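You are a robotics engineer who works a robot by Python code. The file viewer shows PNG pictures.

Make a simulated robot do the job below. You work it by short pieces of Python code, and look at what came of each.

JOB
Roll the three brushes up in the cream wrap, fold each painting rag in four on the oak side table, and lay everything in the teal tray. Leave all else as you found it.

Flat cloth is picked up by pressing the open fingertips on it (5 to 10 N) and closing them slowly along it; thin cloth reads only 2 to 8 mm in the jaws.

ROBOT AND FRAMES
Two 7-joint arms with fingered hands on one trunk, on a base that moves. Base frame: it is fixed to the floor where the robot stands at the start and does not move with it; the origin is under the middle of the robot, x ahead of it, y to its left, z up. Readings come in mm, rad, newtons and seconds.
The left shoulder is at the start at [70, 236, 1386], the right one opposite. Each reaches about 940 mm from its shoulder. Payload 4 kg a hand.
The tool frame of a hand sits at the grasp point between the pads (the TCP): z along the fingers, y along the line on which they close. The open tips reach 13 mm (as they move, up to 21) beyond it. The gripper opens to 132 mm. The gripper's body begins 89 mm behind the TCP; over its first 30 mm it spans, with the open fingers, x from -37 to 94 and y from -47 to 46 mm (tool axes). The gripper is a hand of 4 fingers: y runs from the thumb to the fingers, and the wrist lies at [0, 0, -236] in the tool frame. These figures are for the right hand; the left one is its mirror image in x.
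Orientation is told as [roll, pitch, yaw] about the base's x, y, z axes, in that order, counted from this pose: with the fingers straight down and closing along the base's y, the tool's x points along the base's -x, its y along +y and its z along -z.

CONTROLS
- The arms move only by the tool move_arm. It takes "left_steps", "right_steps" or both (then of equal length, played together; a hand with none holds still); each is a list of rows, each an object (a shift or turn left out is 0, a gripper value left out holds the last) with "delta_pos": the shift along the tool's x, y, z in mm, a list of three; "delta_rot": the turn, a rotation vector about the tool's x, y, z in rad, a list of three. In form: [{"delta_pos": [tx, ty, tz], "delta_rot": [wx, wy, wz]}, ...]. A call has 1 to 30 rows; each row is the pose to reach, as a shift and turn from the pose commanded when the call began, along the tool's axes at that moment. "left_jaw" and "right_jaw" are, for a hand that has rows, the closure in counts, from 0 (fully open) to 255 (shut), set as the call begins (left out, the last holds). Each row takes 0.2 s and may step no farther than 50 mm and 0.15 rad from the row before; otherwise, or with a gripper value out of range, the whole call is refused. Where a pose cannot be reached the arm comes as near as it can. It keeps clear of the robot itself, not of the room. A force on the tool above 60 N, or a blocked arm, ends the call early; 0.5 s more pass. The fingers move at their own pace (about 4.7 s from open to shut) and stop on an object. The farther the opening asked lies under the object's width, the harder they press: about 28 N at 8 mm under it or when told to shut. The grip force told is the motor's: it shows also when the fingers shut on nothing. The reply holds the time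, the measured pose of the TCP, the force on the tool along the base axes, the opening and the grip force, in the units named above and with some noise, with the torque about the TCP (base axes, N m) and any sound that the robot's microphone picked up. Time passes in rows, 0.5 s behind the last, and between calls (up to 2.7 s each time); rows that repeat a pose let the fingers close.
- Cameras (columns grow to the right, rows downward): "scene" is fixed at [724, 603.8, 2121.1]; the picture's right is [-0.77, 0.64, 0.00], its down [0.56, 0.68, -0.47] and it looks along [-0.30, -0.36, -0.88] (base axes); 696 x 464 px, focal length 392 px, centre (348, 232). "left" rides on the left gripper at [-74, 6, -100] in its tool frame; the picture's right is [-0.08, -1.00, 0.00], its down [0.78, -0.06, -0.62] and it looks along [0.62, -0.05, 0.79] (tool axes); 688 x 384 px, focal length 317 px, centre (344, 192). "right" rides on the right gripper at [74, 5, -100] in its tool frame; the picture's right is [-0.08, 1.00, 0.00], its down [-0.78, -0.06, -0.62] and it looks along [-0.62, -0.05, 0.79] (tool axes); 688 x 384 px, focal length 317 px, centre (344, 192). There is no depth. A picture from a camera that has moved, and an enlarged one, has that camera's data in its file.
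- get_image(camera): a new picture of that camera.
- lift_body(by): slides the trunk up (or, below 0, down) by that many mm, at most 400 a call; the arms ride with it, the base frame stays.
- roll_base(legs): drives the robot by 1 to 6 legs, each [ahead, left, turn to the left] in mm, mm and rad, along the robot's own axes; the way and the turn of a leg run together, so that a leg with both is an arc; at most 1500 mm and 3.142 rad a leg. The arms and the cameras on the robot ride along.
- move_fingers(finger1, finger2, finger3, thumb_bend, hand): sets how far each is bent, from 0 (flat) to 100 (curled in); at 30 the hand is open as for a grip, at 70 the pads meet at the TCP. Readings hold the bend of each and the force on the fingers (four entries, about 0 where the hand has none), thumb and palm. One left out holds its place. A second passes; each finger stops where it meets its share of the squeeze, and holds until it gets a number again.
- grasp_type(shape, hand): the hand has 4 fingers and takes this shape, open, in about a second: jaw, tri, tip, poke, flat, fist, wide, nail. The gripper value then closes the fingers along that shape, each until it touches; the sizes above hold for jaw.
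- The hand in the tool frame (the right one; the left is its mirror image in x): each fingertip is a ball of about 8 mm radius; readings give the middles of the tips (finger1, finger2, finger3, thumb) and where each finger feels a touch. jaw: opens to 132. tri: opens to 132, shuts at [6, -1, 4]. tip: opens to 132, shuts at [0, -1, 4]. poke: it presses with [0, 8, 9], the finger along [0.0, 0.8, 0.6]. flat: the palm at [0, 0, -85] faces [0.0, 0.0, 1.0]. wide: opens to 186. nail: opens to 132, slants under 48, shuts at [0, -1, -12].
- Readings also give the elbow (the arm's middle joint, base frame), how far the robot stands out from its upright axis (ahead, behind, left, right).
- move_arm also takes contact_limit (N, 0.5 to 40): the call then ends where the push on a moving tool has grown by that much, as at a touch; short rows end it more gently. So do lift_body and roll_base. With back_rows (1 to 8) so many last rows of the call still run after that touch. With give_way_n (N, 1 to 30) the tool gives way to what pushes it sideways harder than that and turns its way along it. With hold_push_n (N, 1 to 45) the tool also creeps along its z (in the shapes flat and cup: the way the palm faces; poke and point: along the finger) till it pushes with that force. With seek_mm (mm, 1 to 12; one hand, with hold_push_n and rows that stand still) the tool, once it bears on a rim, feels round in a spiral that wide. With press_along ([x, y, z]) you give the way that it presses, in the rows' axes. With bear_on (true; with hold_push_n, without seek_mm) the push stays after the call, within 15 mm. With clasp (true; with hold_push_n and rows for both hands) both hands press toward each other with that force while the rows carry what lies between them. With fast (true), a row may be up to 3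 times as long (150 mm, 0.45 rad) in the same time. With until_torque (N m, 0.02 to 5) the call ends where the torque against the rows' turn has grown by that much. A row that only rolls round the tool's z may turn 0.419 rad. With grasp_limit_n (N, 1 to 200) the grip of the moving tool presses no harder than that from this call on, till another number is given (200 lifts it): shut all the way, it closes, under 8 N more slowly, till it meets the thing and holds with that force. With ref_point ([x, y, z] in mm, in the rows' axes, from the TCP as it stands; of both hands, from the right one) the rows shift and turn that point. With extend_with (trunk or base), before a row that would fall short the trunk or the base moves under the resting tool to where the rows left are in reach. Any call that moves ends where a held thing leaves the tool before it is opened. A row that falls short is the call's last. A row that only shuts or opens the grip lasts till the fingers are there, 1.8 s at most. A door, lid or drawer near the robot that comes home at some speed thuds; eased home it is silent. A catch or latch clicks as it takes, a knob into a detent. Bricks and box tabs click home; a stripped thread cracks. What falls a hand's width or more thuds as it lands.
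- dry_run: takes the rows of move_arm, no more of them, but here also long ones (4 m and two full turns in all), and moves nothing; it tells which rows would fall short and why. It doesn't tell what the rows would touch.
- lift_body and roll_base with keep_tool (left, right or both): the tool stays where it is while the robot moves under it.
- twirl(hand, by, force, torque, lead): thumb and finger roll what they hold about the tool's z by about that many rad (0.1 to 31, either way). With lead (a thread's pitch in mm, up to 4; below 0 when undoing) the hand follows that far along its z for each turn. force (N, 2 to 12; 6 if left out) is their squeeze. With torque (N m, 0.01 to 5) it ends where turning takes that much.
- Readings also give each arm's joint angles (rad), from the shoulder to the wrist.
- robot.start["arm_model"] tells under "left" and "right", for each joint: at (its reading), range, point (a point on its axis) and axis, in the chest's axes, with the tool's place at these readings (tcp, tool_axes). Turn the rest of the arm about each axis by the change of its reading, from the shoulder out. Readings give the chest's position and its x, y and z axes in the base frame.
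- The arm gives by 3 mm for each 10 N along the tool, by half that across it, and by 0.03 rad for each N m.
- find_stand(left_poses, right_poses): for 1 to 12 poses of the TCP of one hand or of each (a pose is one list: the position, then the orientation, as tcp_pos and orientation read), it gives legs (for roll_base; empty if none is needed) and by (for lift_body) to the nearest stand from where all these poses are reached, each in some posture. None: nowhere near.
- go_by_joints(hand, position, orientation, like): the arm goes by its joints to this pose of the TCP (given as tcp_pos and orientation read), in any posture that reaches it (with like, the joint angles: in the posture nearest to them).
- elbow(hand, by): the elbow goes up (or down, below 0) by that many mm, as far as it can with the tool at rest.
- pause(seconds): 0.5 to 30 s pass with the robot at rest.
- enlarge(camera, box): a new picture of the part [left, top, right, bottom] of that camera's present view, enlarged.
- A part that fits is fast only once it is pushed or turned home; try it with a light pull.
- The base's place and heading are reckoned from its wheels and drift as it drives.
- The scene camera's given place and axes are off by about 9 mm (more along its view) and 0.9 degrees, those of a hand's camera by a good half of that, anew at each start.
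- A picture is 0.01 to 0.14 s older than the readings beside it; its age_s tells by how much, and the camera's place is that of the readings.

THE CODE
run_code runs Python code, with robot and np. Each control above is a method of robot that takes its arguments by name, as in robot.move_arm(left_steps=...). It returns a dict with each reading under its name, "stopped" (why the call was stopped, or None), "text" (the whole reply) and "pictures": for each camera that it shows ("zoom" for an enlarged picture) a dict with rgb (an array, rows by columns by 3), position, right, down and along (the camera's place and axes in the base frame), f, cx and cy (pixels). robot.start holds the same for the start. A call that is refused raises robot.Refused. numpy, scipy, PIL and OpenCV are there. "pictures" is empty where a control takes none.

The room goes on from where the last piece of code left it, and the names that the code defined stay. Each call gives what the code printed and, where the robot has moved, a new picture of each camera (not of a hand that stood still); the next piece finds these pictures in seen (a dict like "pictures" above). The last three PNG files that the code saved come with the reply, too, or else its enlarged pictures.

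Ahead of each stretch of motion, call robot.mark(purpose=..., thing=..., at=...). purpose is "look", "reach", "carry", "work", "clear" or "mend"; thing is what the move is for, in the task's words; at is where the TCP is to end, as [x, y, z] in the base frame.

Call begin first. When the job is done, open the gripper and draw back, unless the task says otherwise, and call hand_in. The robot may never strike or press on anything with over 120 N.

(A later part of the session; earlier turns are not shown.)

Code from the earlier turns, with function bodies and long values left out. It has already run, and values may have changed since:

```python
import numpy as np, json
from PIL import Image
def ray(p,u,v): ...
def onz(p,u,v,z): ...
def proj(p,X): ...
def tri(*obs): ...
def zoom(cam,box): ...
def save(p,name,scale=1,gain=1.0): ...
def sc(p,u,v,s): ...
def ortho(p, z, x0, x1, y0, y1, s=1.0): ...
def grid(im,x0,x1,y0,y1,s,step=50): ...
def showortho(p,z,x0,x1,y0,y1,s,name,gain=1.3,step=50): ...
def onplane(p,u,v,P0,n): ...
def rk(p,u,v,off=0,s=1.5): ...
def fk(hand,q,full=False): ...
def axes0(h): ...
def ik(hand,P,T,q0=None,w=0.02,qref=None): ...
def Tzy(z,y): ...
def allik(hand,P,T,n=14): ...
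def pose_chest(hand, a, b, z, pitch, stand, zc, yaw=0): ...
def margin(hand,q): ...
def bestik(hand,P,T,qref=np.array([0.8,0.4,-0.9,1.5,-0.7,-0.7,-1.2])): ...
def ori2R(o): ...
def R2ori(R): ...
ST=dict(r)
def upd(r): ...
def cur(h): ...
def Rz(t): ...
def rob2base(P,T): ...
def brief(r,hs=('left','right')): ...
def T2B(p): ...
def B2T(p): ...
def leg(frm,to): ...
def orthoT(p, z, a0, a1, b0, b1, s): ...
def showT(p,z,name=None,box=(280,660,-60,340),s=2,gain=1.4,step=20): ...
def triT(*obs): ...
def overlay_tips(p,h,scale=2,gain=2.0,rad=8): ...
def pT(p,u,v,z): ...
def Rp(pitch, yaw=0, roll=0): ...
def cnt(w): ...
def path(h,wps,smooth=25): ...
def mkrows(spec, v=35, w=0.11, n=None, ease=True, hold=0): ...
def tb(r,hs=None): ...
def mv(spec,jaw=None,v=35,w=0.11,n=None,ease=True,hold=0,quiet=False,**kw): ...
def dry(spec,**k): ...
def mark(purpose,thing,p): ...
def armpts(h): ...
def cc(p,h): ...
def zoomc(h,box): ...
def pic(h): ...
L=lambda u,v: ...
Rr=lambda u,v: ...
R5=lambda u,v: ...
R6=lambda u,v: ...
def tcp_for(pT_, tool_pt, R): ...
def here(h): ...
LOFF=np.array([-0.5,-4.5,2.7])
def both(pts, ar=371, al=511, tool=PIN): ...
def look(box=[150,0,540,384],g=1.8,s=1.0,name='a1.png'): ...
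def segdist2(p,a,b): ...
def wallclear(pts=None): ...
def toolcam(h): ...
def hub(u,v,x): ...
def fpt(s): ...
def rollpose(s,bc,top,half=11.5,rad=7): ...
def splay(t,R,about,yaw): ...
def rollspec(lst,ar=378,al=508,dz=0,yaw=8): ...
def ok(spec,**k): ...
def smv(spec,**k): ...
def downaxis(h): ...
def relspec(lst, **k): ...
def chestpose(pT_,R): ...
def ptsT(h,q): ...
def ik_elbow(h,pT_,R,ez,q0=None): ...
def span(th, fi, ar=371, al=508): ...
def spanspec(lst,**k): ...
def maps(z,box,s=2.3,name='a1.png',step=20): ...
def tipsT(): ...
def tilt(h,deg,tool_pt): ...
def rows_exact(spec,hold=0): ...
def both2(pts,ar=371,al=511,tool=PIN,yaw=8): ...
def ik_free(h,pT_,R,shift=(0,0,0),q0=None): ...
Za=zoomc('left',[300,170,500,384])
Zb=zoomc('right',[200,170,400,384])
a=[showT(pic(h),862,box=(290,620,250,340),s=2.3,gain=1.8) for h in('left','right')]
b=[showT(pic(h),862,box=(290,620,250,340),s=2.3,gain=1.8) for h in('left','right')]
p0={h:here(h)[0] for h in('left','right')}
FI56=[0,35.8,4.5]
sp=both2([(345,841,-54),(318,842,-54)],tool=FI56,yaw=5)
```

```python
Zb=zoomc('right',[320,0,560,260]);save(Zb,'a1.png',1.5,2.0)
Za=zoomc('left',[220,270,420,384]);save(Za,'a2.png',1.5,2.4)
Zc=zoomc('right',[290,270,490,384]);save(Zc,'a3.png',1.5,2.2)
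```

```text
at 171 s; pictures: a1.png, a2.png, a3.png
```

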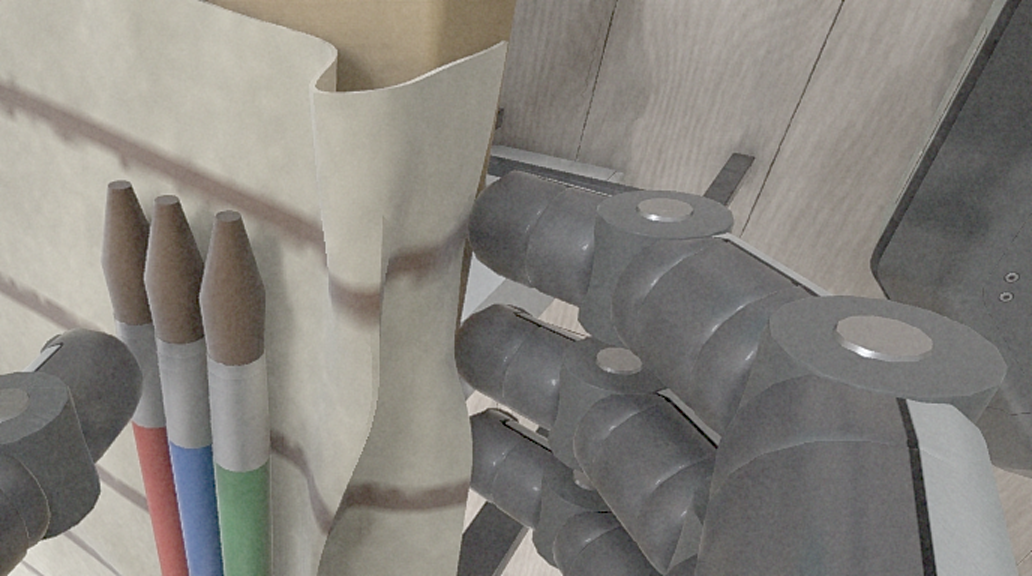

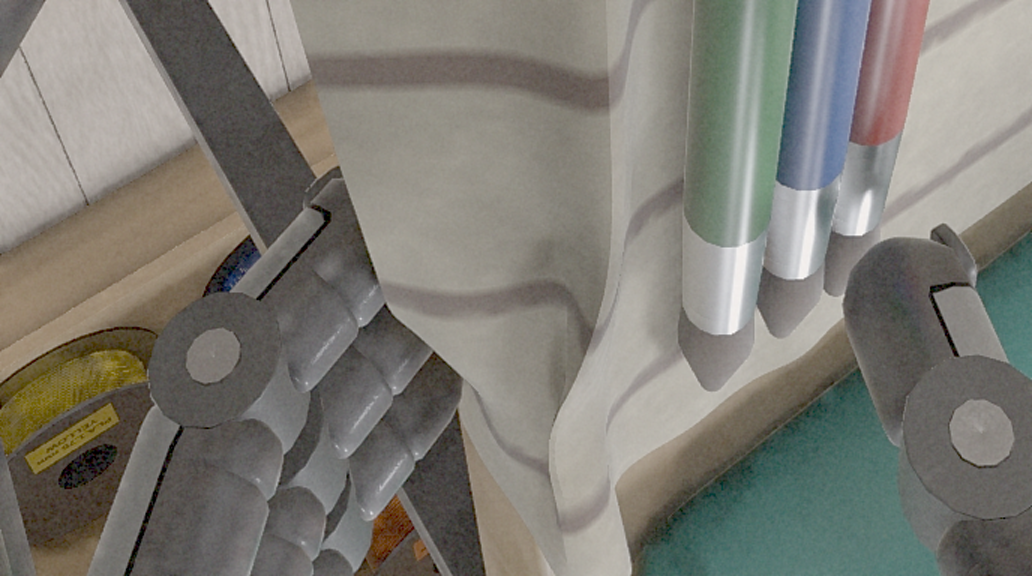

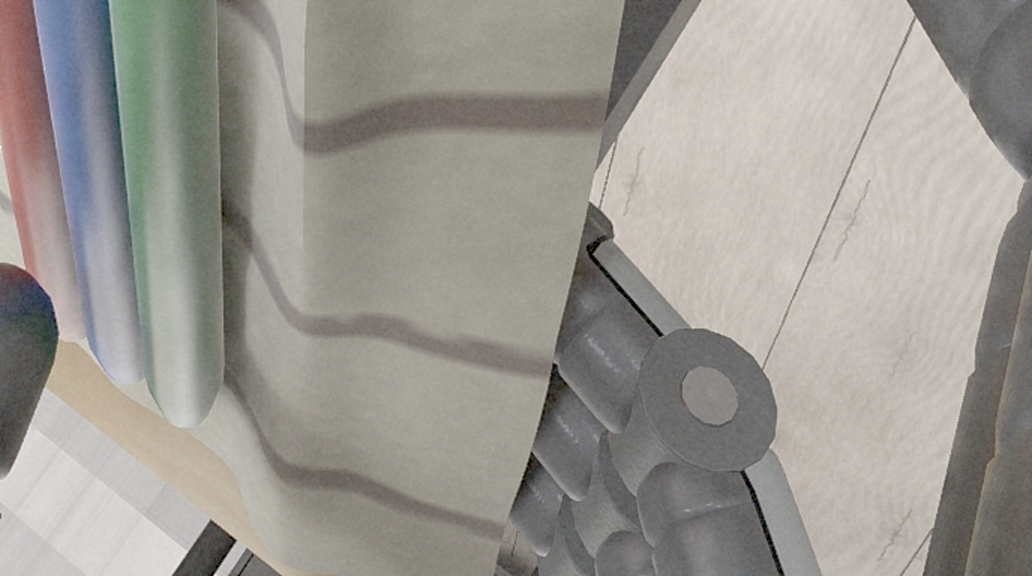

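```python
p0={h:here(h)[0] for h in('left','right')}
r=smv({'left':[(p0['left']+[0,1,8],None),(p0['left']+[0,2,18],None)],'right':[(p0['right']+[0,4,1],None),(p0['right']+[0,4,9],None)]},v=3)
tipsT()
Zb=zoomc('right',[320,0,560,260]);save(Zb,'a1.png',1.5,2.0)
Za=zoomc('left',[220,270,420,384]);save(Za,'a2.png',1.5,2.4)
```

```text
left t=172.6 T=[507.8 289.9 887.3] pitch=-54.4 F=[-0.  -0.3 -0.5] w=55.1 g=0.0 ff=[0.0, 0.0, 0.0, 0.0, 0.0, 0.0] q=[ 1.22  0.12 -2.2   1.9  -1.12 -1.17  0.13] el=[ 738.  309. 1287.]
right t=172.6 T=[374.1 295.9 875.2] pitch=-54.3 F=[-0.5  0.4  0.4] w=55.1 g=0.1 ff=[0.0, 0.0, 0.0, 0.1, 0.0, 0.1] q=[ 1.31  0.3  -2.44  2.04 -0.68 -1.24 -0.12] el=[ 168.  293. 1317.]
left [array([532.1, 314.9, 862.3]), array([510.2, 316.2, 862. ]), array([487. , 318.7, 862.3]), array([505.2, 257.3, 906.3])] tq [ 0.01 -0.   -0.02]
right [array([348.8, 320.5, 849.5]), array([371.6, 321.4, 849.8]), array([395.1, 323.7, 850.6]), array([377. , 264.3, 892.9])] tq [-0.05 -0.09  0.06]
at 173 s; pictures: scene, right, left, a1.png, a2.png
```

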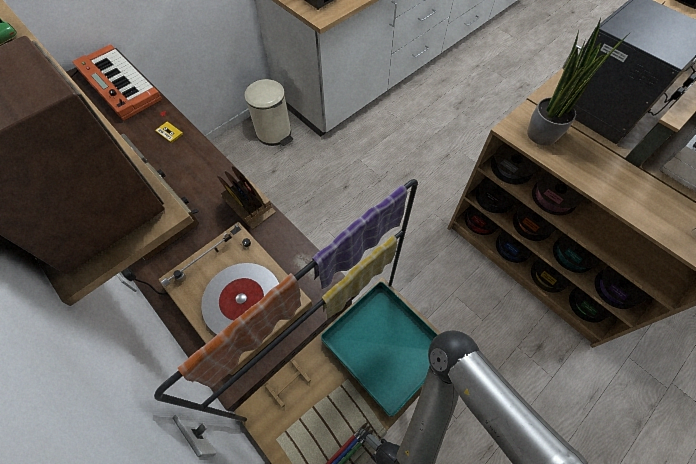

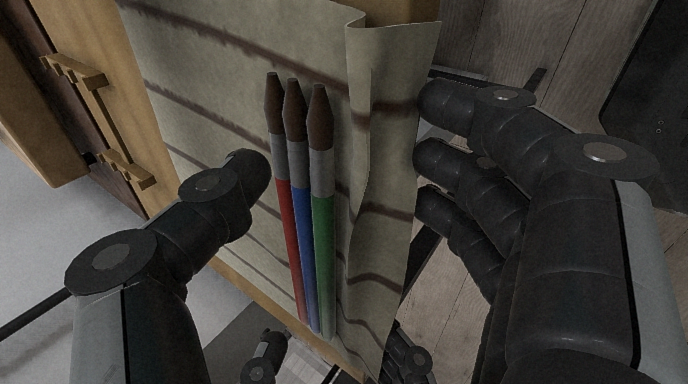

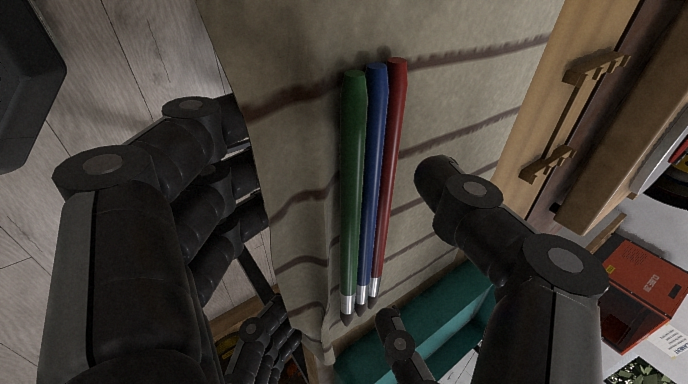

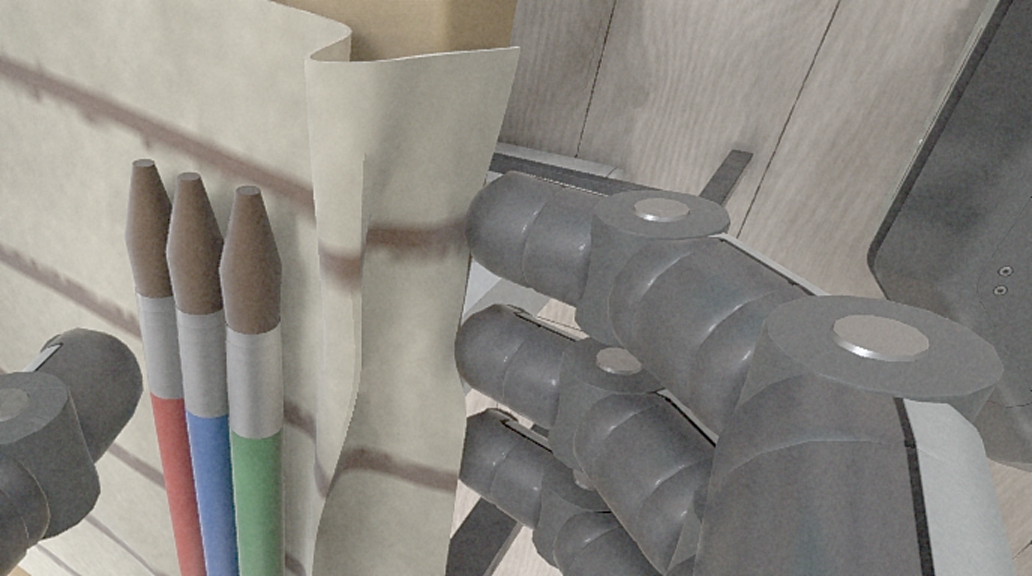

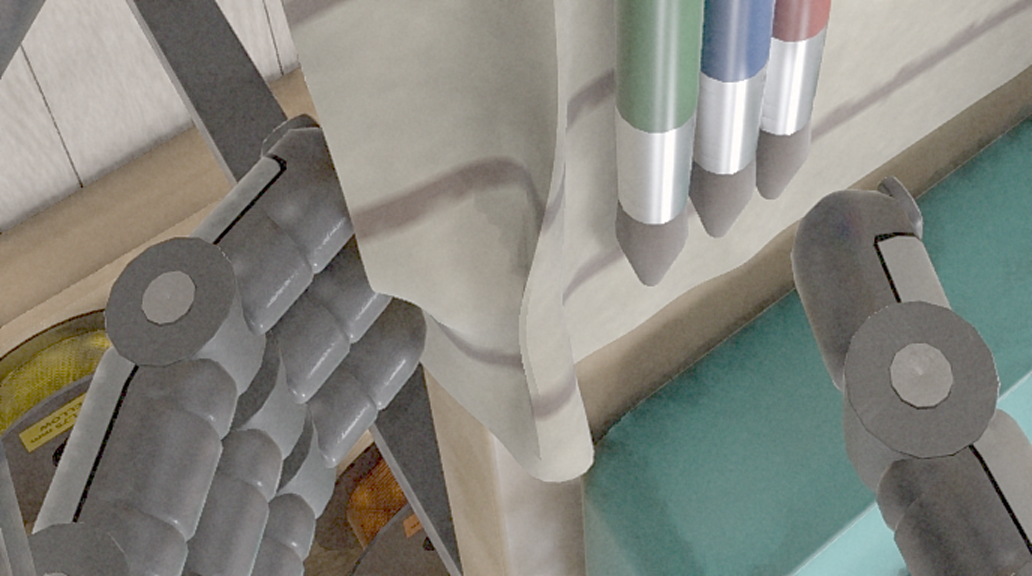

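```python
p0={h:here(h)[0] for h in('left','right')}
r=smv({'right':[(p0['right']+[0,1,6],None),(p0['right']+[0,-1,11],None)]},v=3)
tipsT()
Zb=zoomc('right',[320,0,560,260]);save(Zb,'a1.png',1.5,2.0)
Za=zoomc('left',[220,270,420,384]);save(Za,'a2.png',1.5,2.4)
```

```text
right t=173.9 T=[374.3 294.8 885.8] pitch=-54.3 F=[-0.5  0.3  0.1] w=55.1 g=0.0 ff=[0.1, 0.0, 0.0, 0.1, 0.1, 0.0] q=[ 1.31  0.34 -2.39  2.07 -0.74 -1.24 -0.11] el=[ 157.  295. 1317.]
left [array([532.2, 314.7, 862.2]), array([510.3, 316. , 861.9]), array([487.1, 318.5, 862.2]), array([505.3, 257.1, 906.2])] tq [ 0.07 -0.02 -0.01]
right [array([349.1, 319.4, 860.1]), array([371.8, 320.3, 860.4]), array([395.4, 322.6, 861.2]), array([377.2, 263.2, 903.5])] tq [-0.07 -0.09  0.06]
at 174 s; pictures: scene, right, a1.png, a2.png
```

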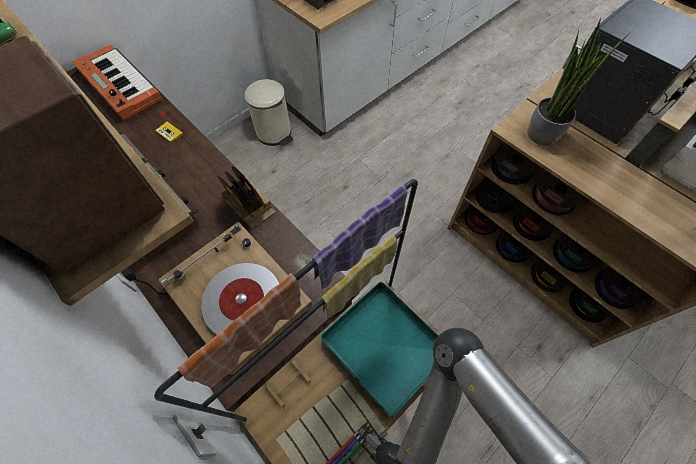

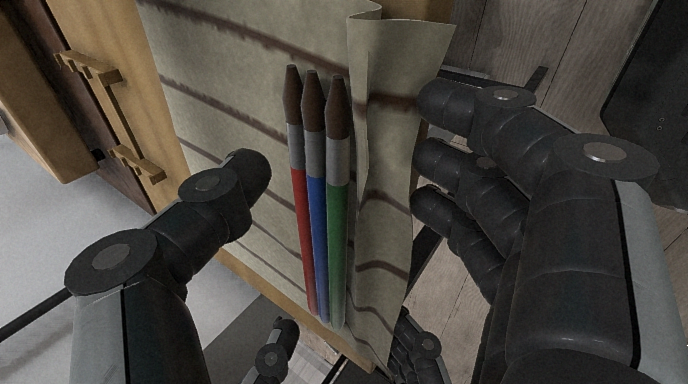

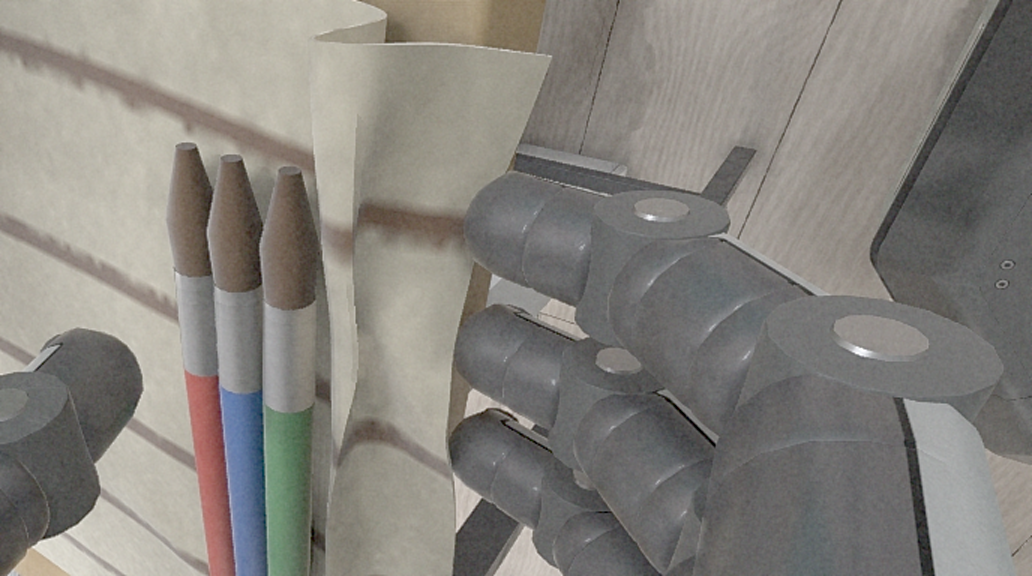

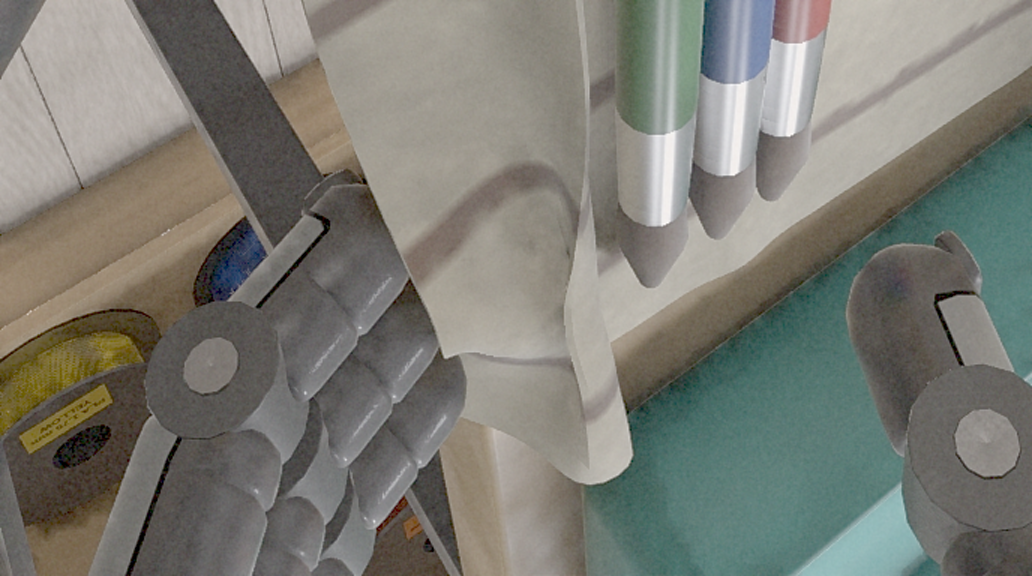

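```python
def along_y(h,d,extra=(0,0,0)):
    P,R=cur(h); return (B2T(P+R[:,1]*d)+np.array(extra),None)
mark("work","cream wrap",along_y('left',27)[0])
r=smv({'left':[along_y('left',27,(0,0,3))],'right':[(here('right')[0]+[4,14,-16],None)]},n=10,ease=False,hold=2,jaw={'left':0},grasp_limit_n=12)
tipsT()
r=smv({'left':[(here('left')[0]+[0,14,5],None)]},v=4)
_=look(box=[150,0,560,384],name='a2.png'); _=maps(866,(290,620,220,360))
```

```text
left t=176.8 T=[510.3 311.4 874.1] pitch=-54.4 F=[ 0.   0.4 -0.2] w=0.0 g=3.9 ff=[0.8, 0.0, 0.0, 0.0, 0.0, 0.0] q=[ 1.15  0.11 -2.21  1.89 -1.15 -1.22  0.16] el=[ 736.  318. 1267.]
right t=176.8 T=[378.5 309.2 870. ] pitch=-54.3 F=[-0.6  0.3  0.1] w=55.1 g=0.0 ff=[0.1, 0.1, 0.0, 0.0, 0.0, 0.0] q=[ 1.26  0.3  -2.41  2.04 -0.71 -1.27 -0.11] el=[ 168.  299. 1301.]
   > left_touch: [[-27.9, 5.5, 14.7], -, -, -]
left [array([533.1, 311.2, 866.5]), array([510.8, 314.7, 863.6]), array([486.9, 313.4, 868.6]), array([509.4, 303. , 874.2])] tq [ 0.07 -0.    0.  ]
right [array([353.2, 333.9, 844.3]), array([375.9, 334.7, 844.6]), array([399.5, 337. , 845.4]), array([381.3, 277.6, 887.7])] tq [-0.07 -0.1   0.06]
left t=178.7 T=[509.9 324.8 879.1] pitch=-54.4 F=[-0.1 -0.8 -0.5] w=0.0 g=12.1 ff=[0.0, 0.1, 0.0, 0.0, 0.1, 0.1] q=[ 1.09  0.13 -2.14  1.91 -1.3  -1.28  0.24] el=[ 742.  329. 1248.]
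at 179 s; pictures: scene, right, left, a2.png, a1.png
```

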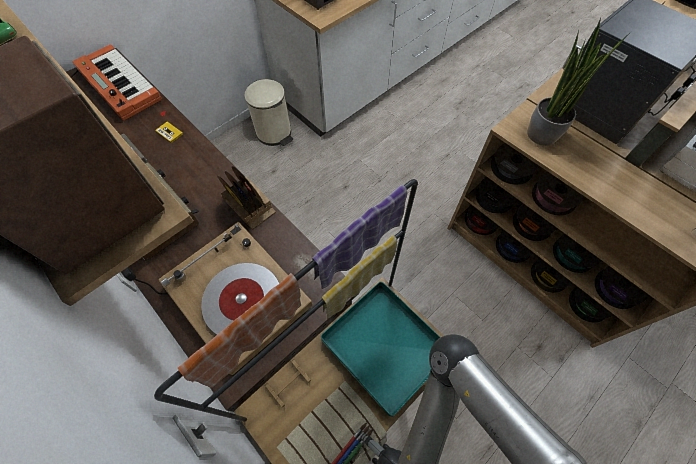

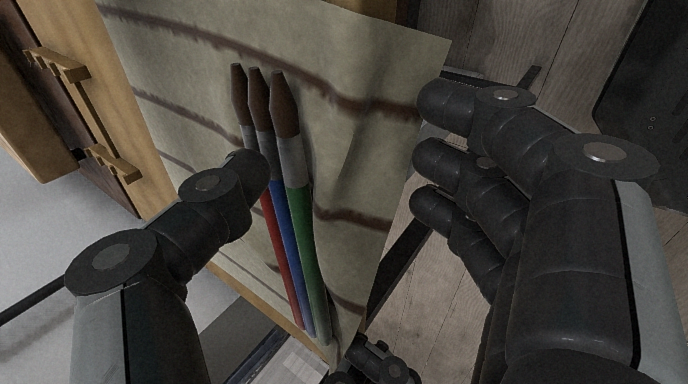

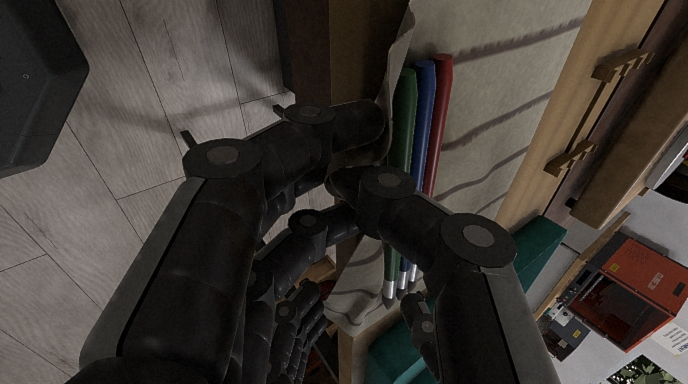

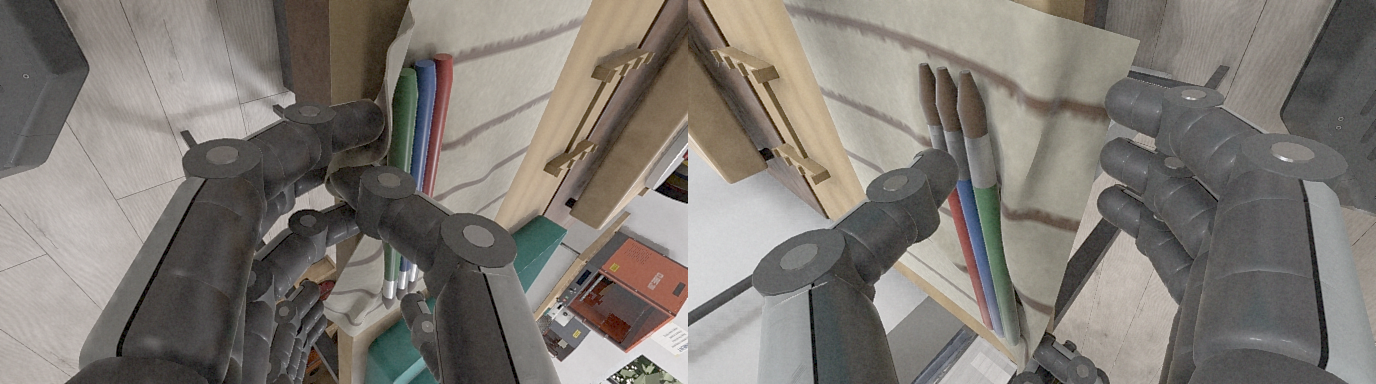

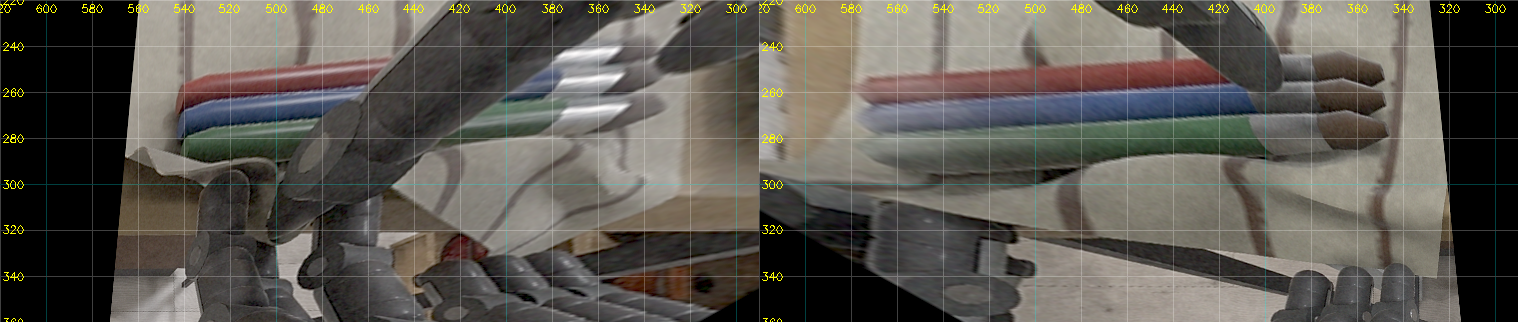

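```python
print(ST['left_fingertips'],ST['left_bend'])
Za=zoomc('left',[280,60,460,260]);save(Za,'a1.png',1.5,2.4)
Zb=zoomc('left',[260,230,460,384]);save(Zb,'a2.png',1.5,2.4)
Zc=zoomc('right',[280,180,480,384]);save(Zc,'a3.png',1.5,2.2)
```

```text
[[-23.4, -3.0, 3.2], [0.0, 11.5, 7.6], [23.4, -2.2, 2.4], [0.0, -1.6, 2.7]] [75.0, 66.0, 75.0, 70.0]
at 179 s; pictures: a1.png, a2.png, a3.png
```

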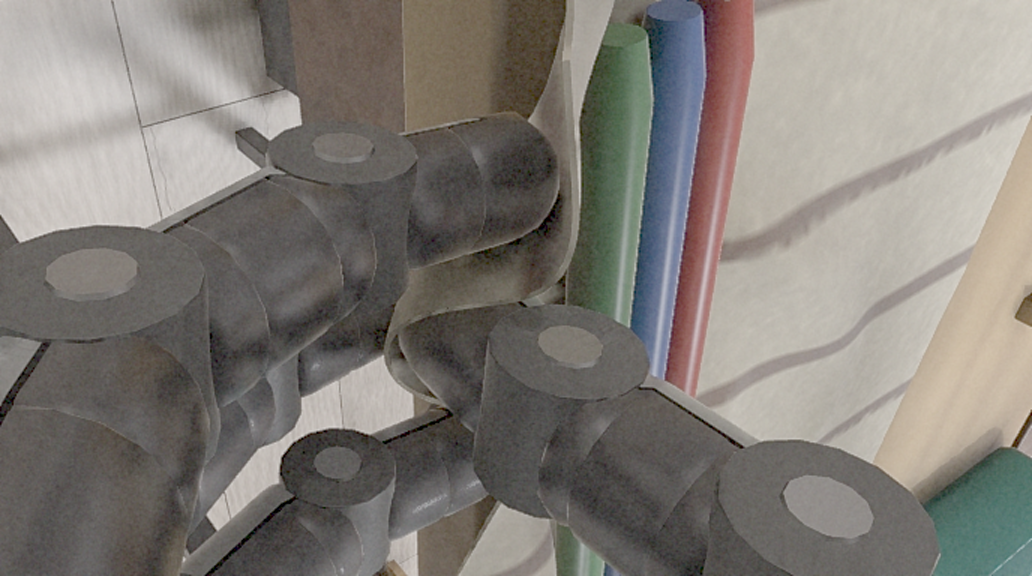

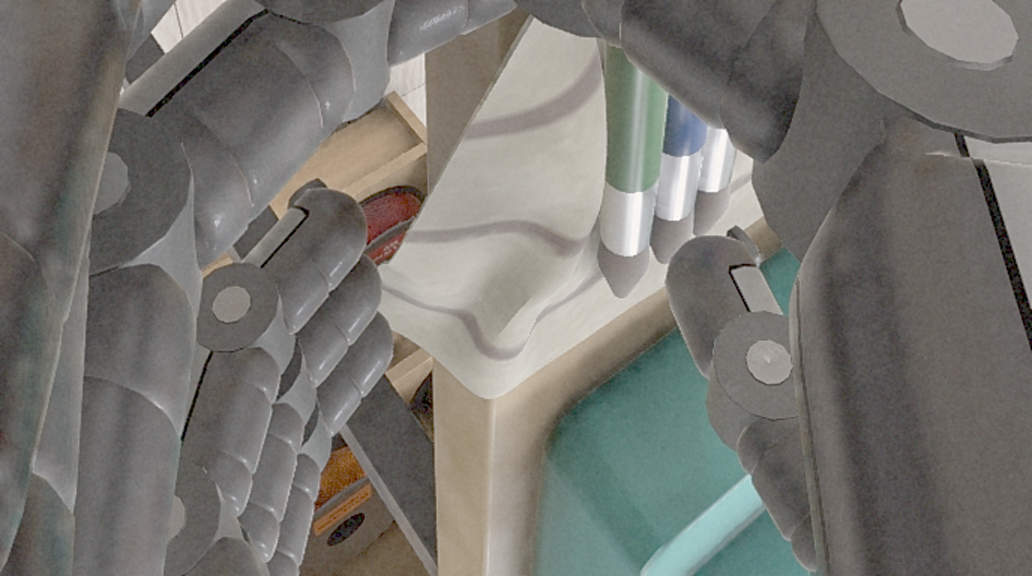

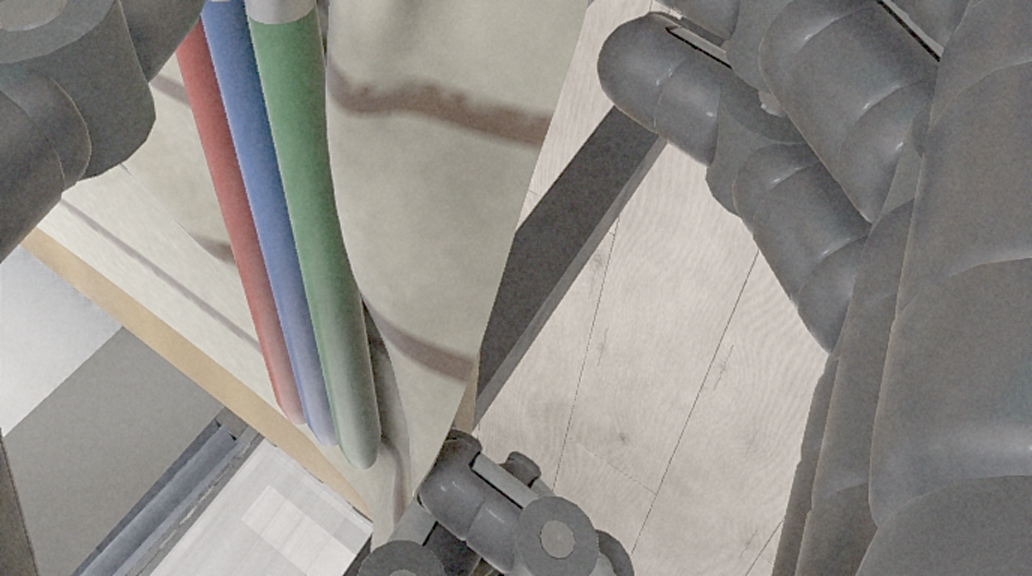

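```python
print(triT(sc(Zb,404,233,1.5),sc(Zc,547,132,1.5)),triT(sc(Zb,467,131,1.5),sc(Zc,471,371,1.5)))
pr=pic('right'); print(triT(sc(Zb,383,281,1.5),(pr,419,112)))
print([pT(pr,451,41,z) for z in (845,855,865)])
```

```text
(array([406.3, 326.3, 861.6]), [3.1, 3.1]) (array([455. , 326. , 879.1]), [2.7, 2.7])
(array([359.6, 322.1, 843.7]), [4.4, 4.4])
[array([331.8, 333.9, 845. ]), array([328.9, 337.2, 855. ]), array([326.1, 340.4, 865. ])]
at 179 s; pictures: none, as the robot has not moved
```

```python
FI80=[0,48,4.5]
def one(h,pts,tool,yaw=0):
    return {h:[(tcp_for([a,b,z],tool,Rp(p,yaw))+(LOFF if h=='left' else 0),Rp(p,yaw)) for a,b,z,p in pts]}
mark("reach","cream wrap",[384,280,886])
s1=one('right',[(382,342,828,-54)],FI80,6); s2=one('right',[(383,319,829,-54)],FI80,6); s3=one('right',[(383,320,845,-54),(383,320,860,-54)],FI80,6)
assert ok({'right':s1['right']+s2['right']+s3['right']},v=6)
r=smv(s1,jaw={'right':80},n=5,ease=False)
r=smv(s2,v=5,contact_limit=3)
_=look(box=[150,0,560,384],name='a2.png')
```

```text
right t=180.3 T=[385.9 306.2 859.6] pitch=-54.4 F=[0.  0.2 0.3] w=78.4 g=0.0 ff=[0.1, 0.0, 0.0, 0.0, 0.0, 0.1] q=[ 1.26  0.26 -2.44  2.   -0.66 -1.25 -0.12] el=[ 182.  296. 1300.]
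right t=182.1 T=[386.3 283.5 861.1] pitch=-53.9 F=[-0.3  0.2  0.4] w=78.4 g=0.0 ff=[0.0, 0.0, 0.1, 0.0, 0.1, 0.0] q=[ 1.31  0.26 -2.47  1.97 -0.57 -1.2  -0.21] el=[ 180.  291. 1313.]
at 182 s; pictures: scene, right, a2.png
```

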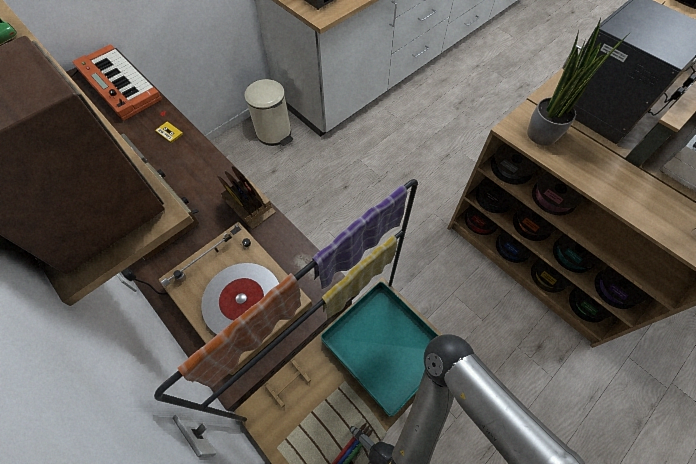

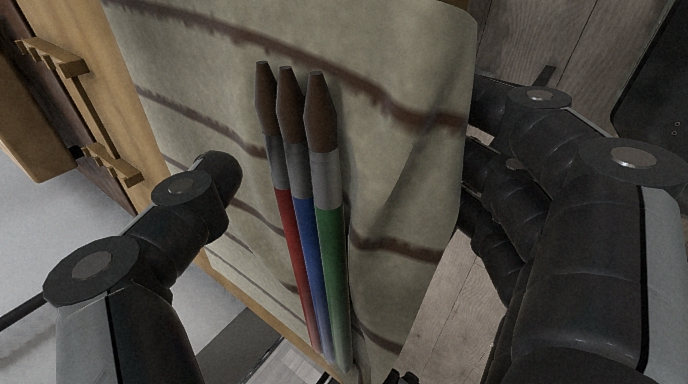

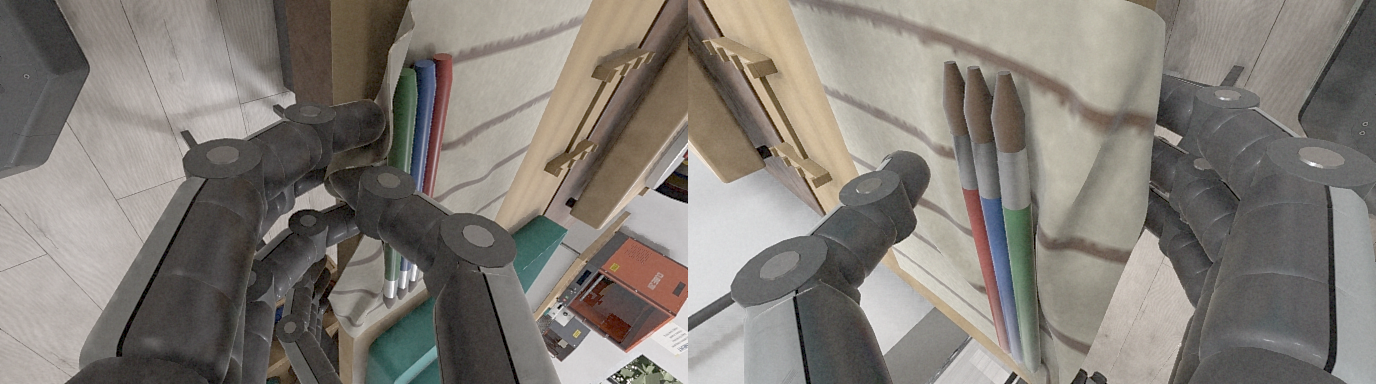

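```python
r=smv(s3,v=5,contact_limit=3)
tipsT()
_=look(box=[150,0,560,384],name='a2.png')
Zb=zoomc('left',[260,230,460,384]);save(Zb,'a1.png',1.5,2.4)
```

```text
right t=184.0 T=[387.2 282.9 892.5] pitch=-53.8 F=[-0.6  0.6  0.2] w=78.8 g=0.0 ff=[0.4, 0.1, 0.0, 0.0, 0.0, 0.1] q=[ 1.3   0.36 -2.33  2.06 -0.74 -1.23 -0.19] el=[ 151.  299. 1314.]
left [array([532.8, 318.3, 877.9]), array([510.4, 330.3, 864.8]), array([486.6, 324. , 878.2]), array([510. , 322.3, 877.6])] tq [ 0.05 -0.01 -0.02]
right [array([360. , 316.3, 859.5]), array([383.4, 318.3, 859.2]), array([406.5, 321.1, 860.5]), array([391.5, 241.8, 918.3])] tq [-0.05 -0.08  0.05]
at 184 s; pictures: scene, right, a2.png, a1.png
```

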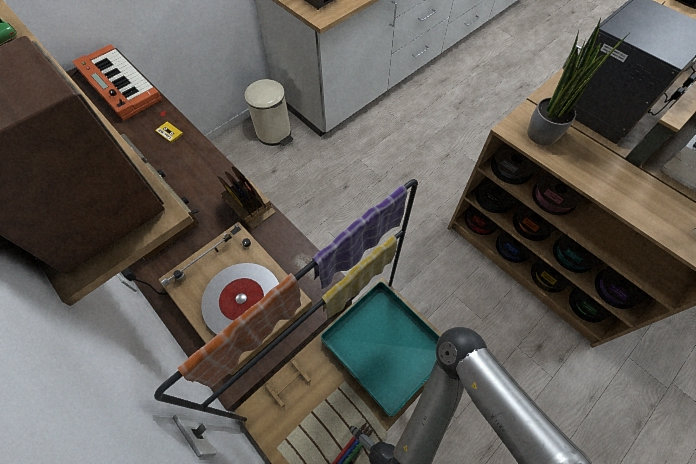

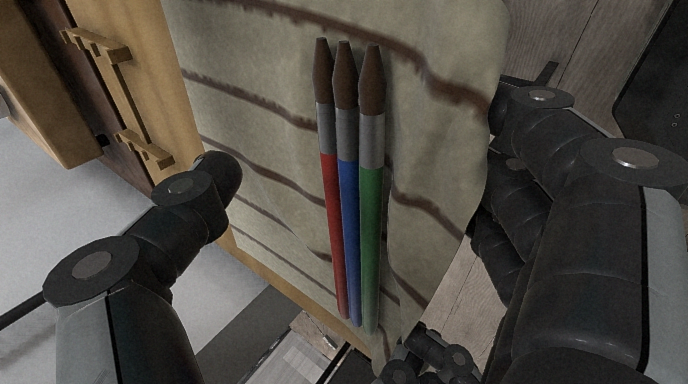

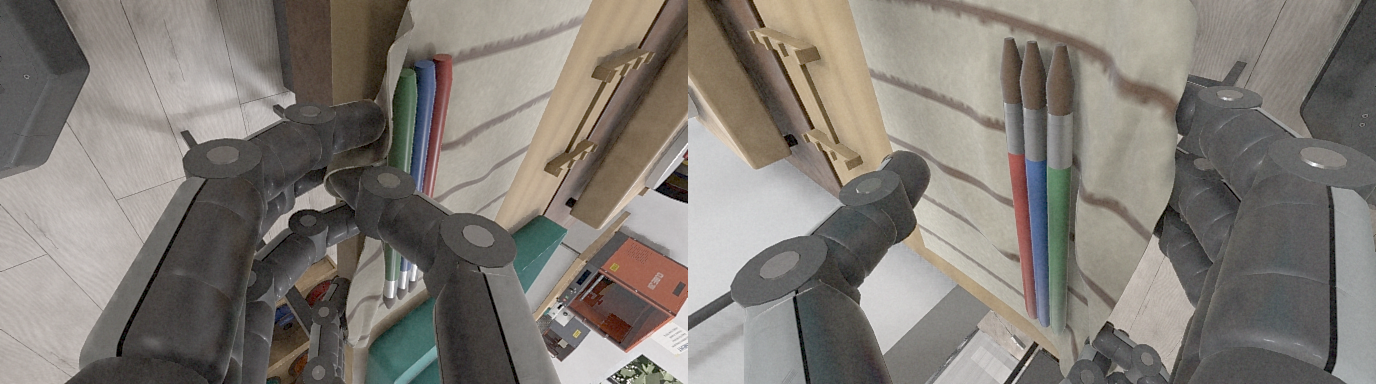

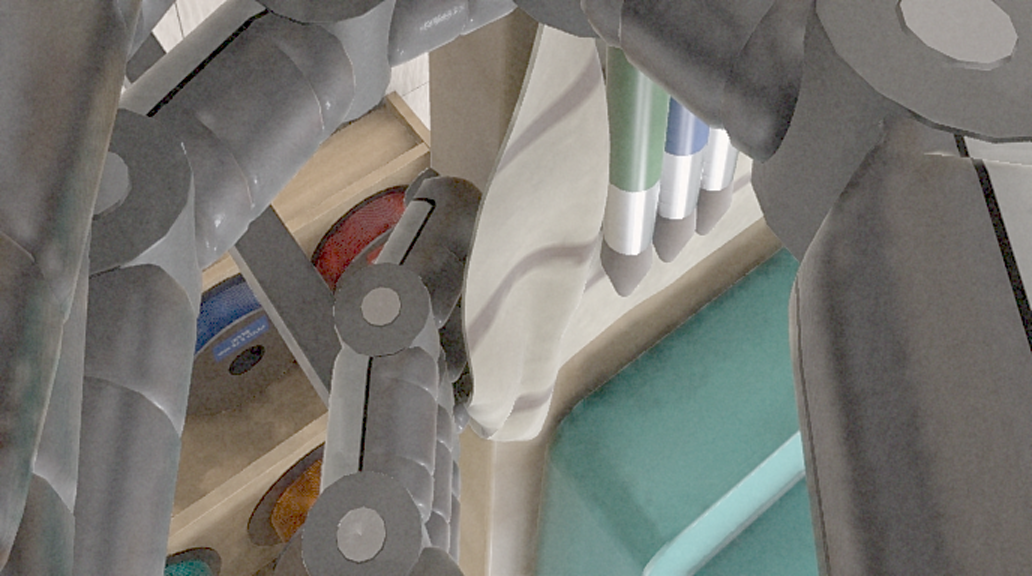

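```python
mark("work","cream wrap",along_y('right',36)[0])
r=smv({'right':[along_y('right',36.5,(0,2,4))]},n=13,ease=False,hold=1,jaw={'right':6},grasp_limit_n=9)
tipsT()
r=upd(robot.move_fingers(finger1=68,finger2=73,finger3=68,thumb_bend=73,hand='right')); tb(r,['right']); print(ST['right_fingertips'],ST['right_bend'])
_=look(box=[150,0,560,384],name='a2.png')
```

```text
right t=187.3 T=[384.2 315.  874.7] pitch=-54.0 F=[-0.2  0.4  0.4] w=6.7 g=4.6 ff=[0.0, 0.0, 0.1, 0.1, 0.0, 0.1] q=[ 1.24  0.33 -2.38  2.06 -0.69 -1.31 -0.18] el=[ 159.  303. 1294.]
left [array([532.8, 318.3, 877.9]), array([510.4, 330.3, 864.8]), array([486.6, 324. , 878.2]), array([510. , 322.3, 877.6])] tq [ 0.05 -0.01 -0.02]
right [array([360.2, 322.4, 863.7]), array([383.7, 321.9, 863.5]), array([406.1, 321.2, 869. ]), array([384.8, 311. , 876.6])] tq [-0.05 -0.05  0.03]
right t=188.2 T=[384.1 314.8 874.8] pitch=-54.0 F=[-0.2  0.4  0.4] w=14.1 g=0.1 ff=[0.0, 0.0, 0.0, 0.0, 0.1, 0.1] q=[ 1.24  0.33 -2.38  2.06 -0.69 -1.31 -0.18] el=[ 159.  303. 1295.]
[[22.4, 12.2, 6.0], [-0.5, 10.7, 5.4], [-23.6, 10.2, 4.4], [-0.1, -4.5, 1.8]] [68.0, 68.0, 68.0, 72.0]
at 188 s; pictures: scene, right, a2.png
```

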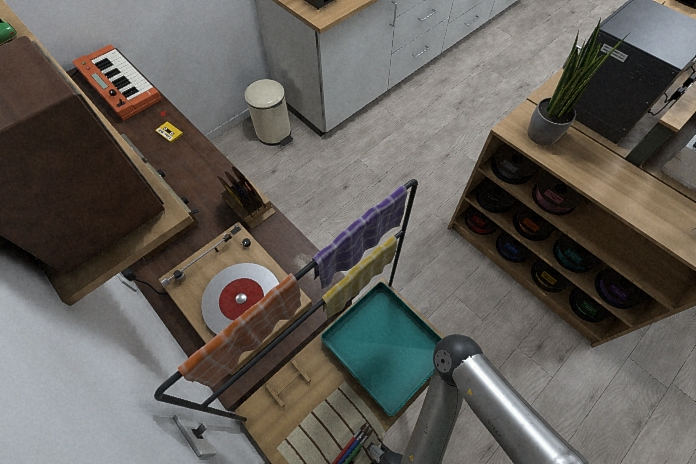

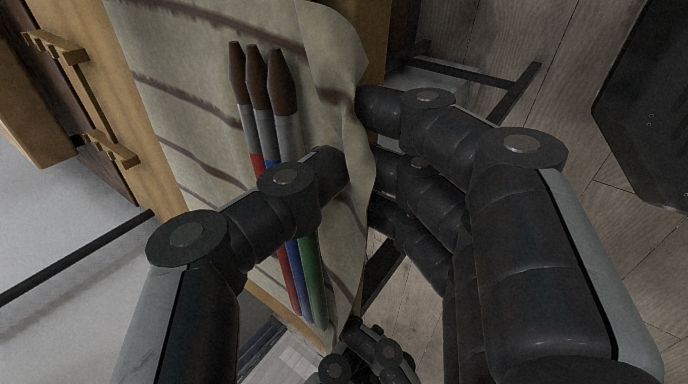

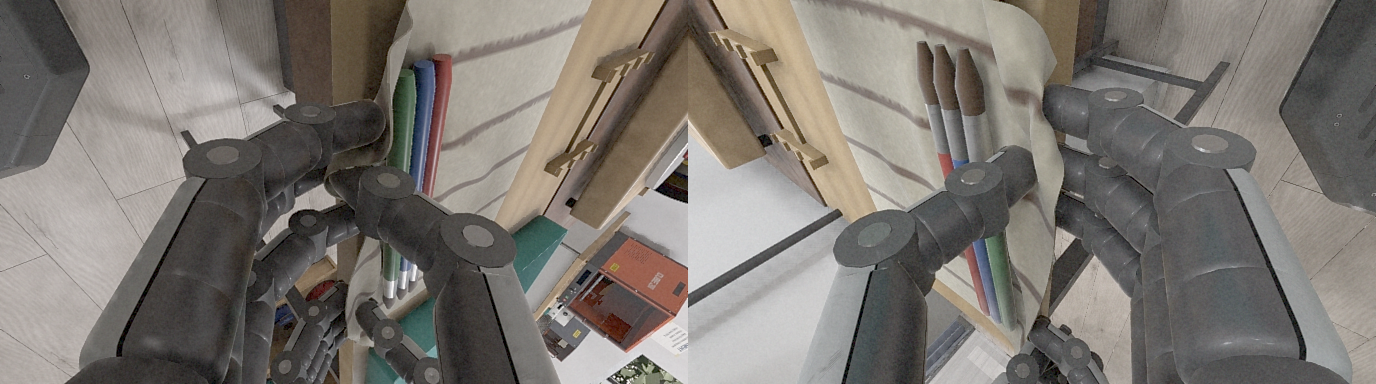

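```python
r=upd(robot.move_fingers(finger1=68,finger3=68,hand='left')); print(ST['left_fingertips'],ST['left_bend'])
PR=[0,3,4]; PL=[0,5,5]
def pair(lst,yaw=4):
    o={'right':[],'left':[]}
    for (ar,br,zr),(al,bl,zl),p in lst:
        o['right']+=one('right',[(ar,br,zr,p)],PR,yaw)['right']; o['left']+=one('left',[(al,bl,zl,p)],PL,-yaw)['left']
    return o
for h,t in(('right',PR),('left',PL)):
    P,R=cur(h); print(h,B2T(P+R@np.array(t))-(LOFF if h=='left' else 0))
sp=pair([((382,314,886),(513,321,887),-66),((381,300,899),(514,305,900),-78),((380,280,905),(515,285,905),-90)])
mark("work","cream wrap",sp['right'][-1][0])
r=smv(sp,v=6,w=0.06)
_=look(box=[150,0,560,384],name='a2.png'); _=maps(868,(290,620,100,330))
```

```text
[[-22.6, 9.0, 4.8], [0.3, 12.4, 8.5], [23.1, 8.9, 5.1], [0.0, -1.6, 2.7]] [70.0, 66.0, 70.0, 70.0]
right [384.06 314.9  869.7 ]
left [510.82 330.85 869.22]
right t=192.7 T=[380.1 276.6 908.6] pitch=-90.2 F=[2.  0.5 0.4] w=14.1 g=0.1 ff=[0.1, 0.0, 0.1, 0.0, 0.0, 0.1] q=[ 1.3   0.47 -1.9   1.83 -1.19 -0.35 -0.28] el=[ 120.  304. 1330.]
left t=192.7 T=[513.3 276.  913.6] pitch=-89.8 F=[-2.1  0.3 -0.2] w=11.5 g=0.1 ff=[0.0, 0.1, 0.1, 0.0, 0.0, 0.1] q=[ 1.3   0.25 -1.88  1.7  -1.23 -0.31 -0.23] el=[ 780.  301. 1325.]
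at 193 s; pictures: scene, right, left, a2.png, a1.png
```

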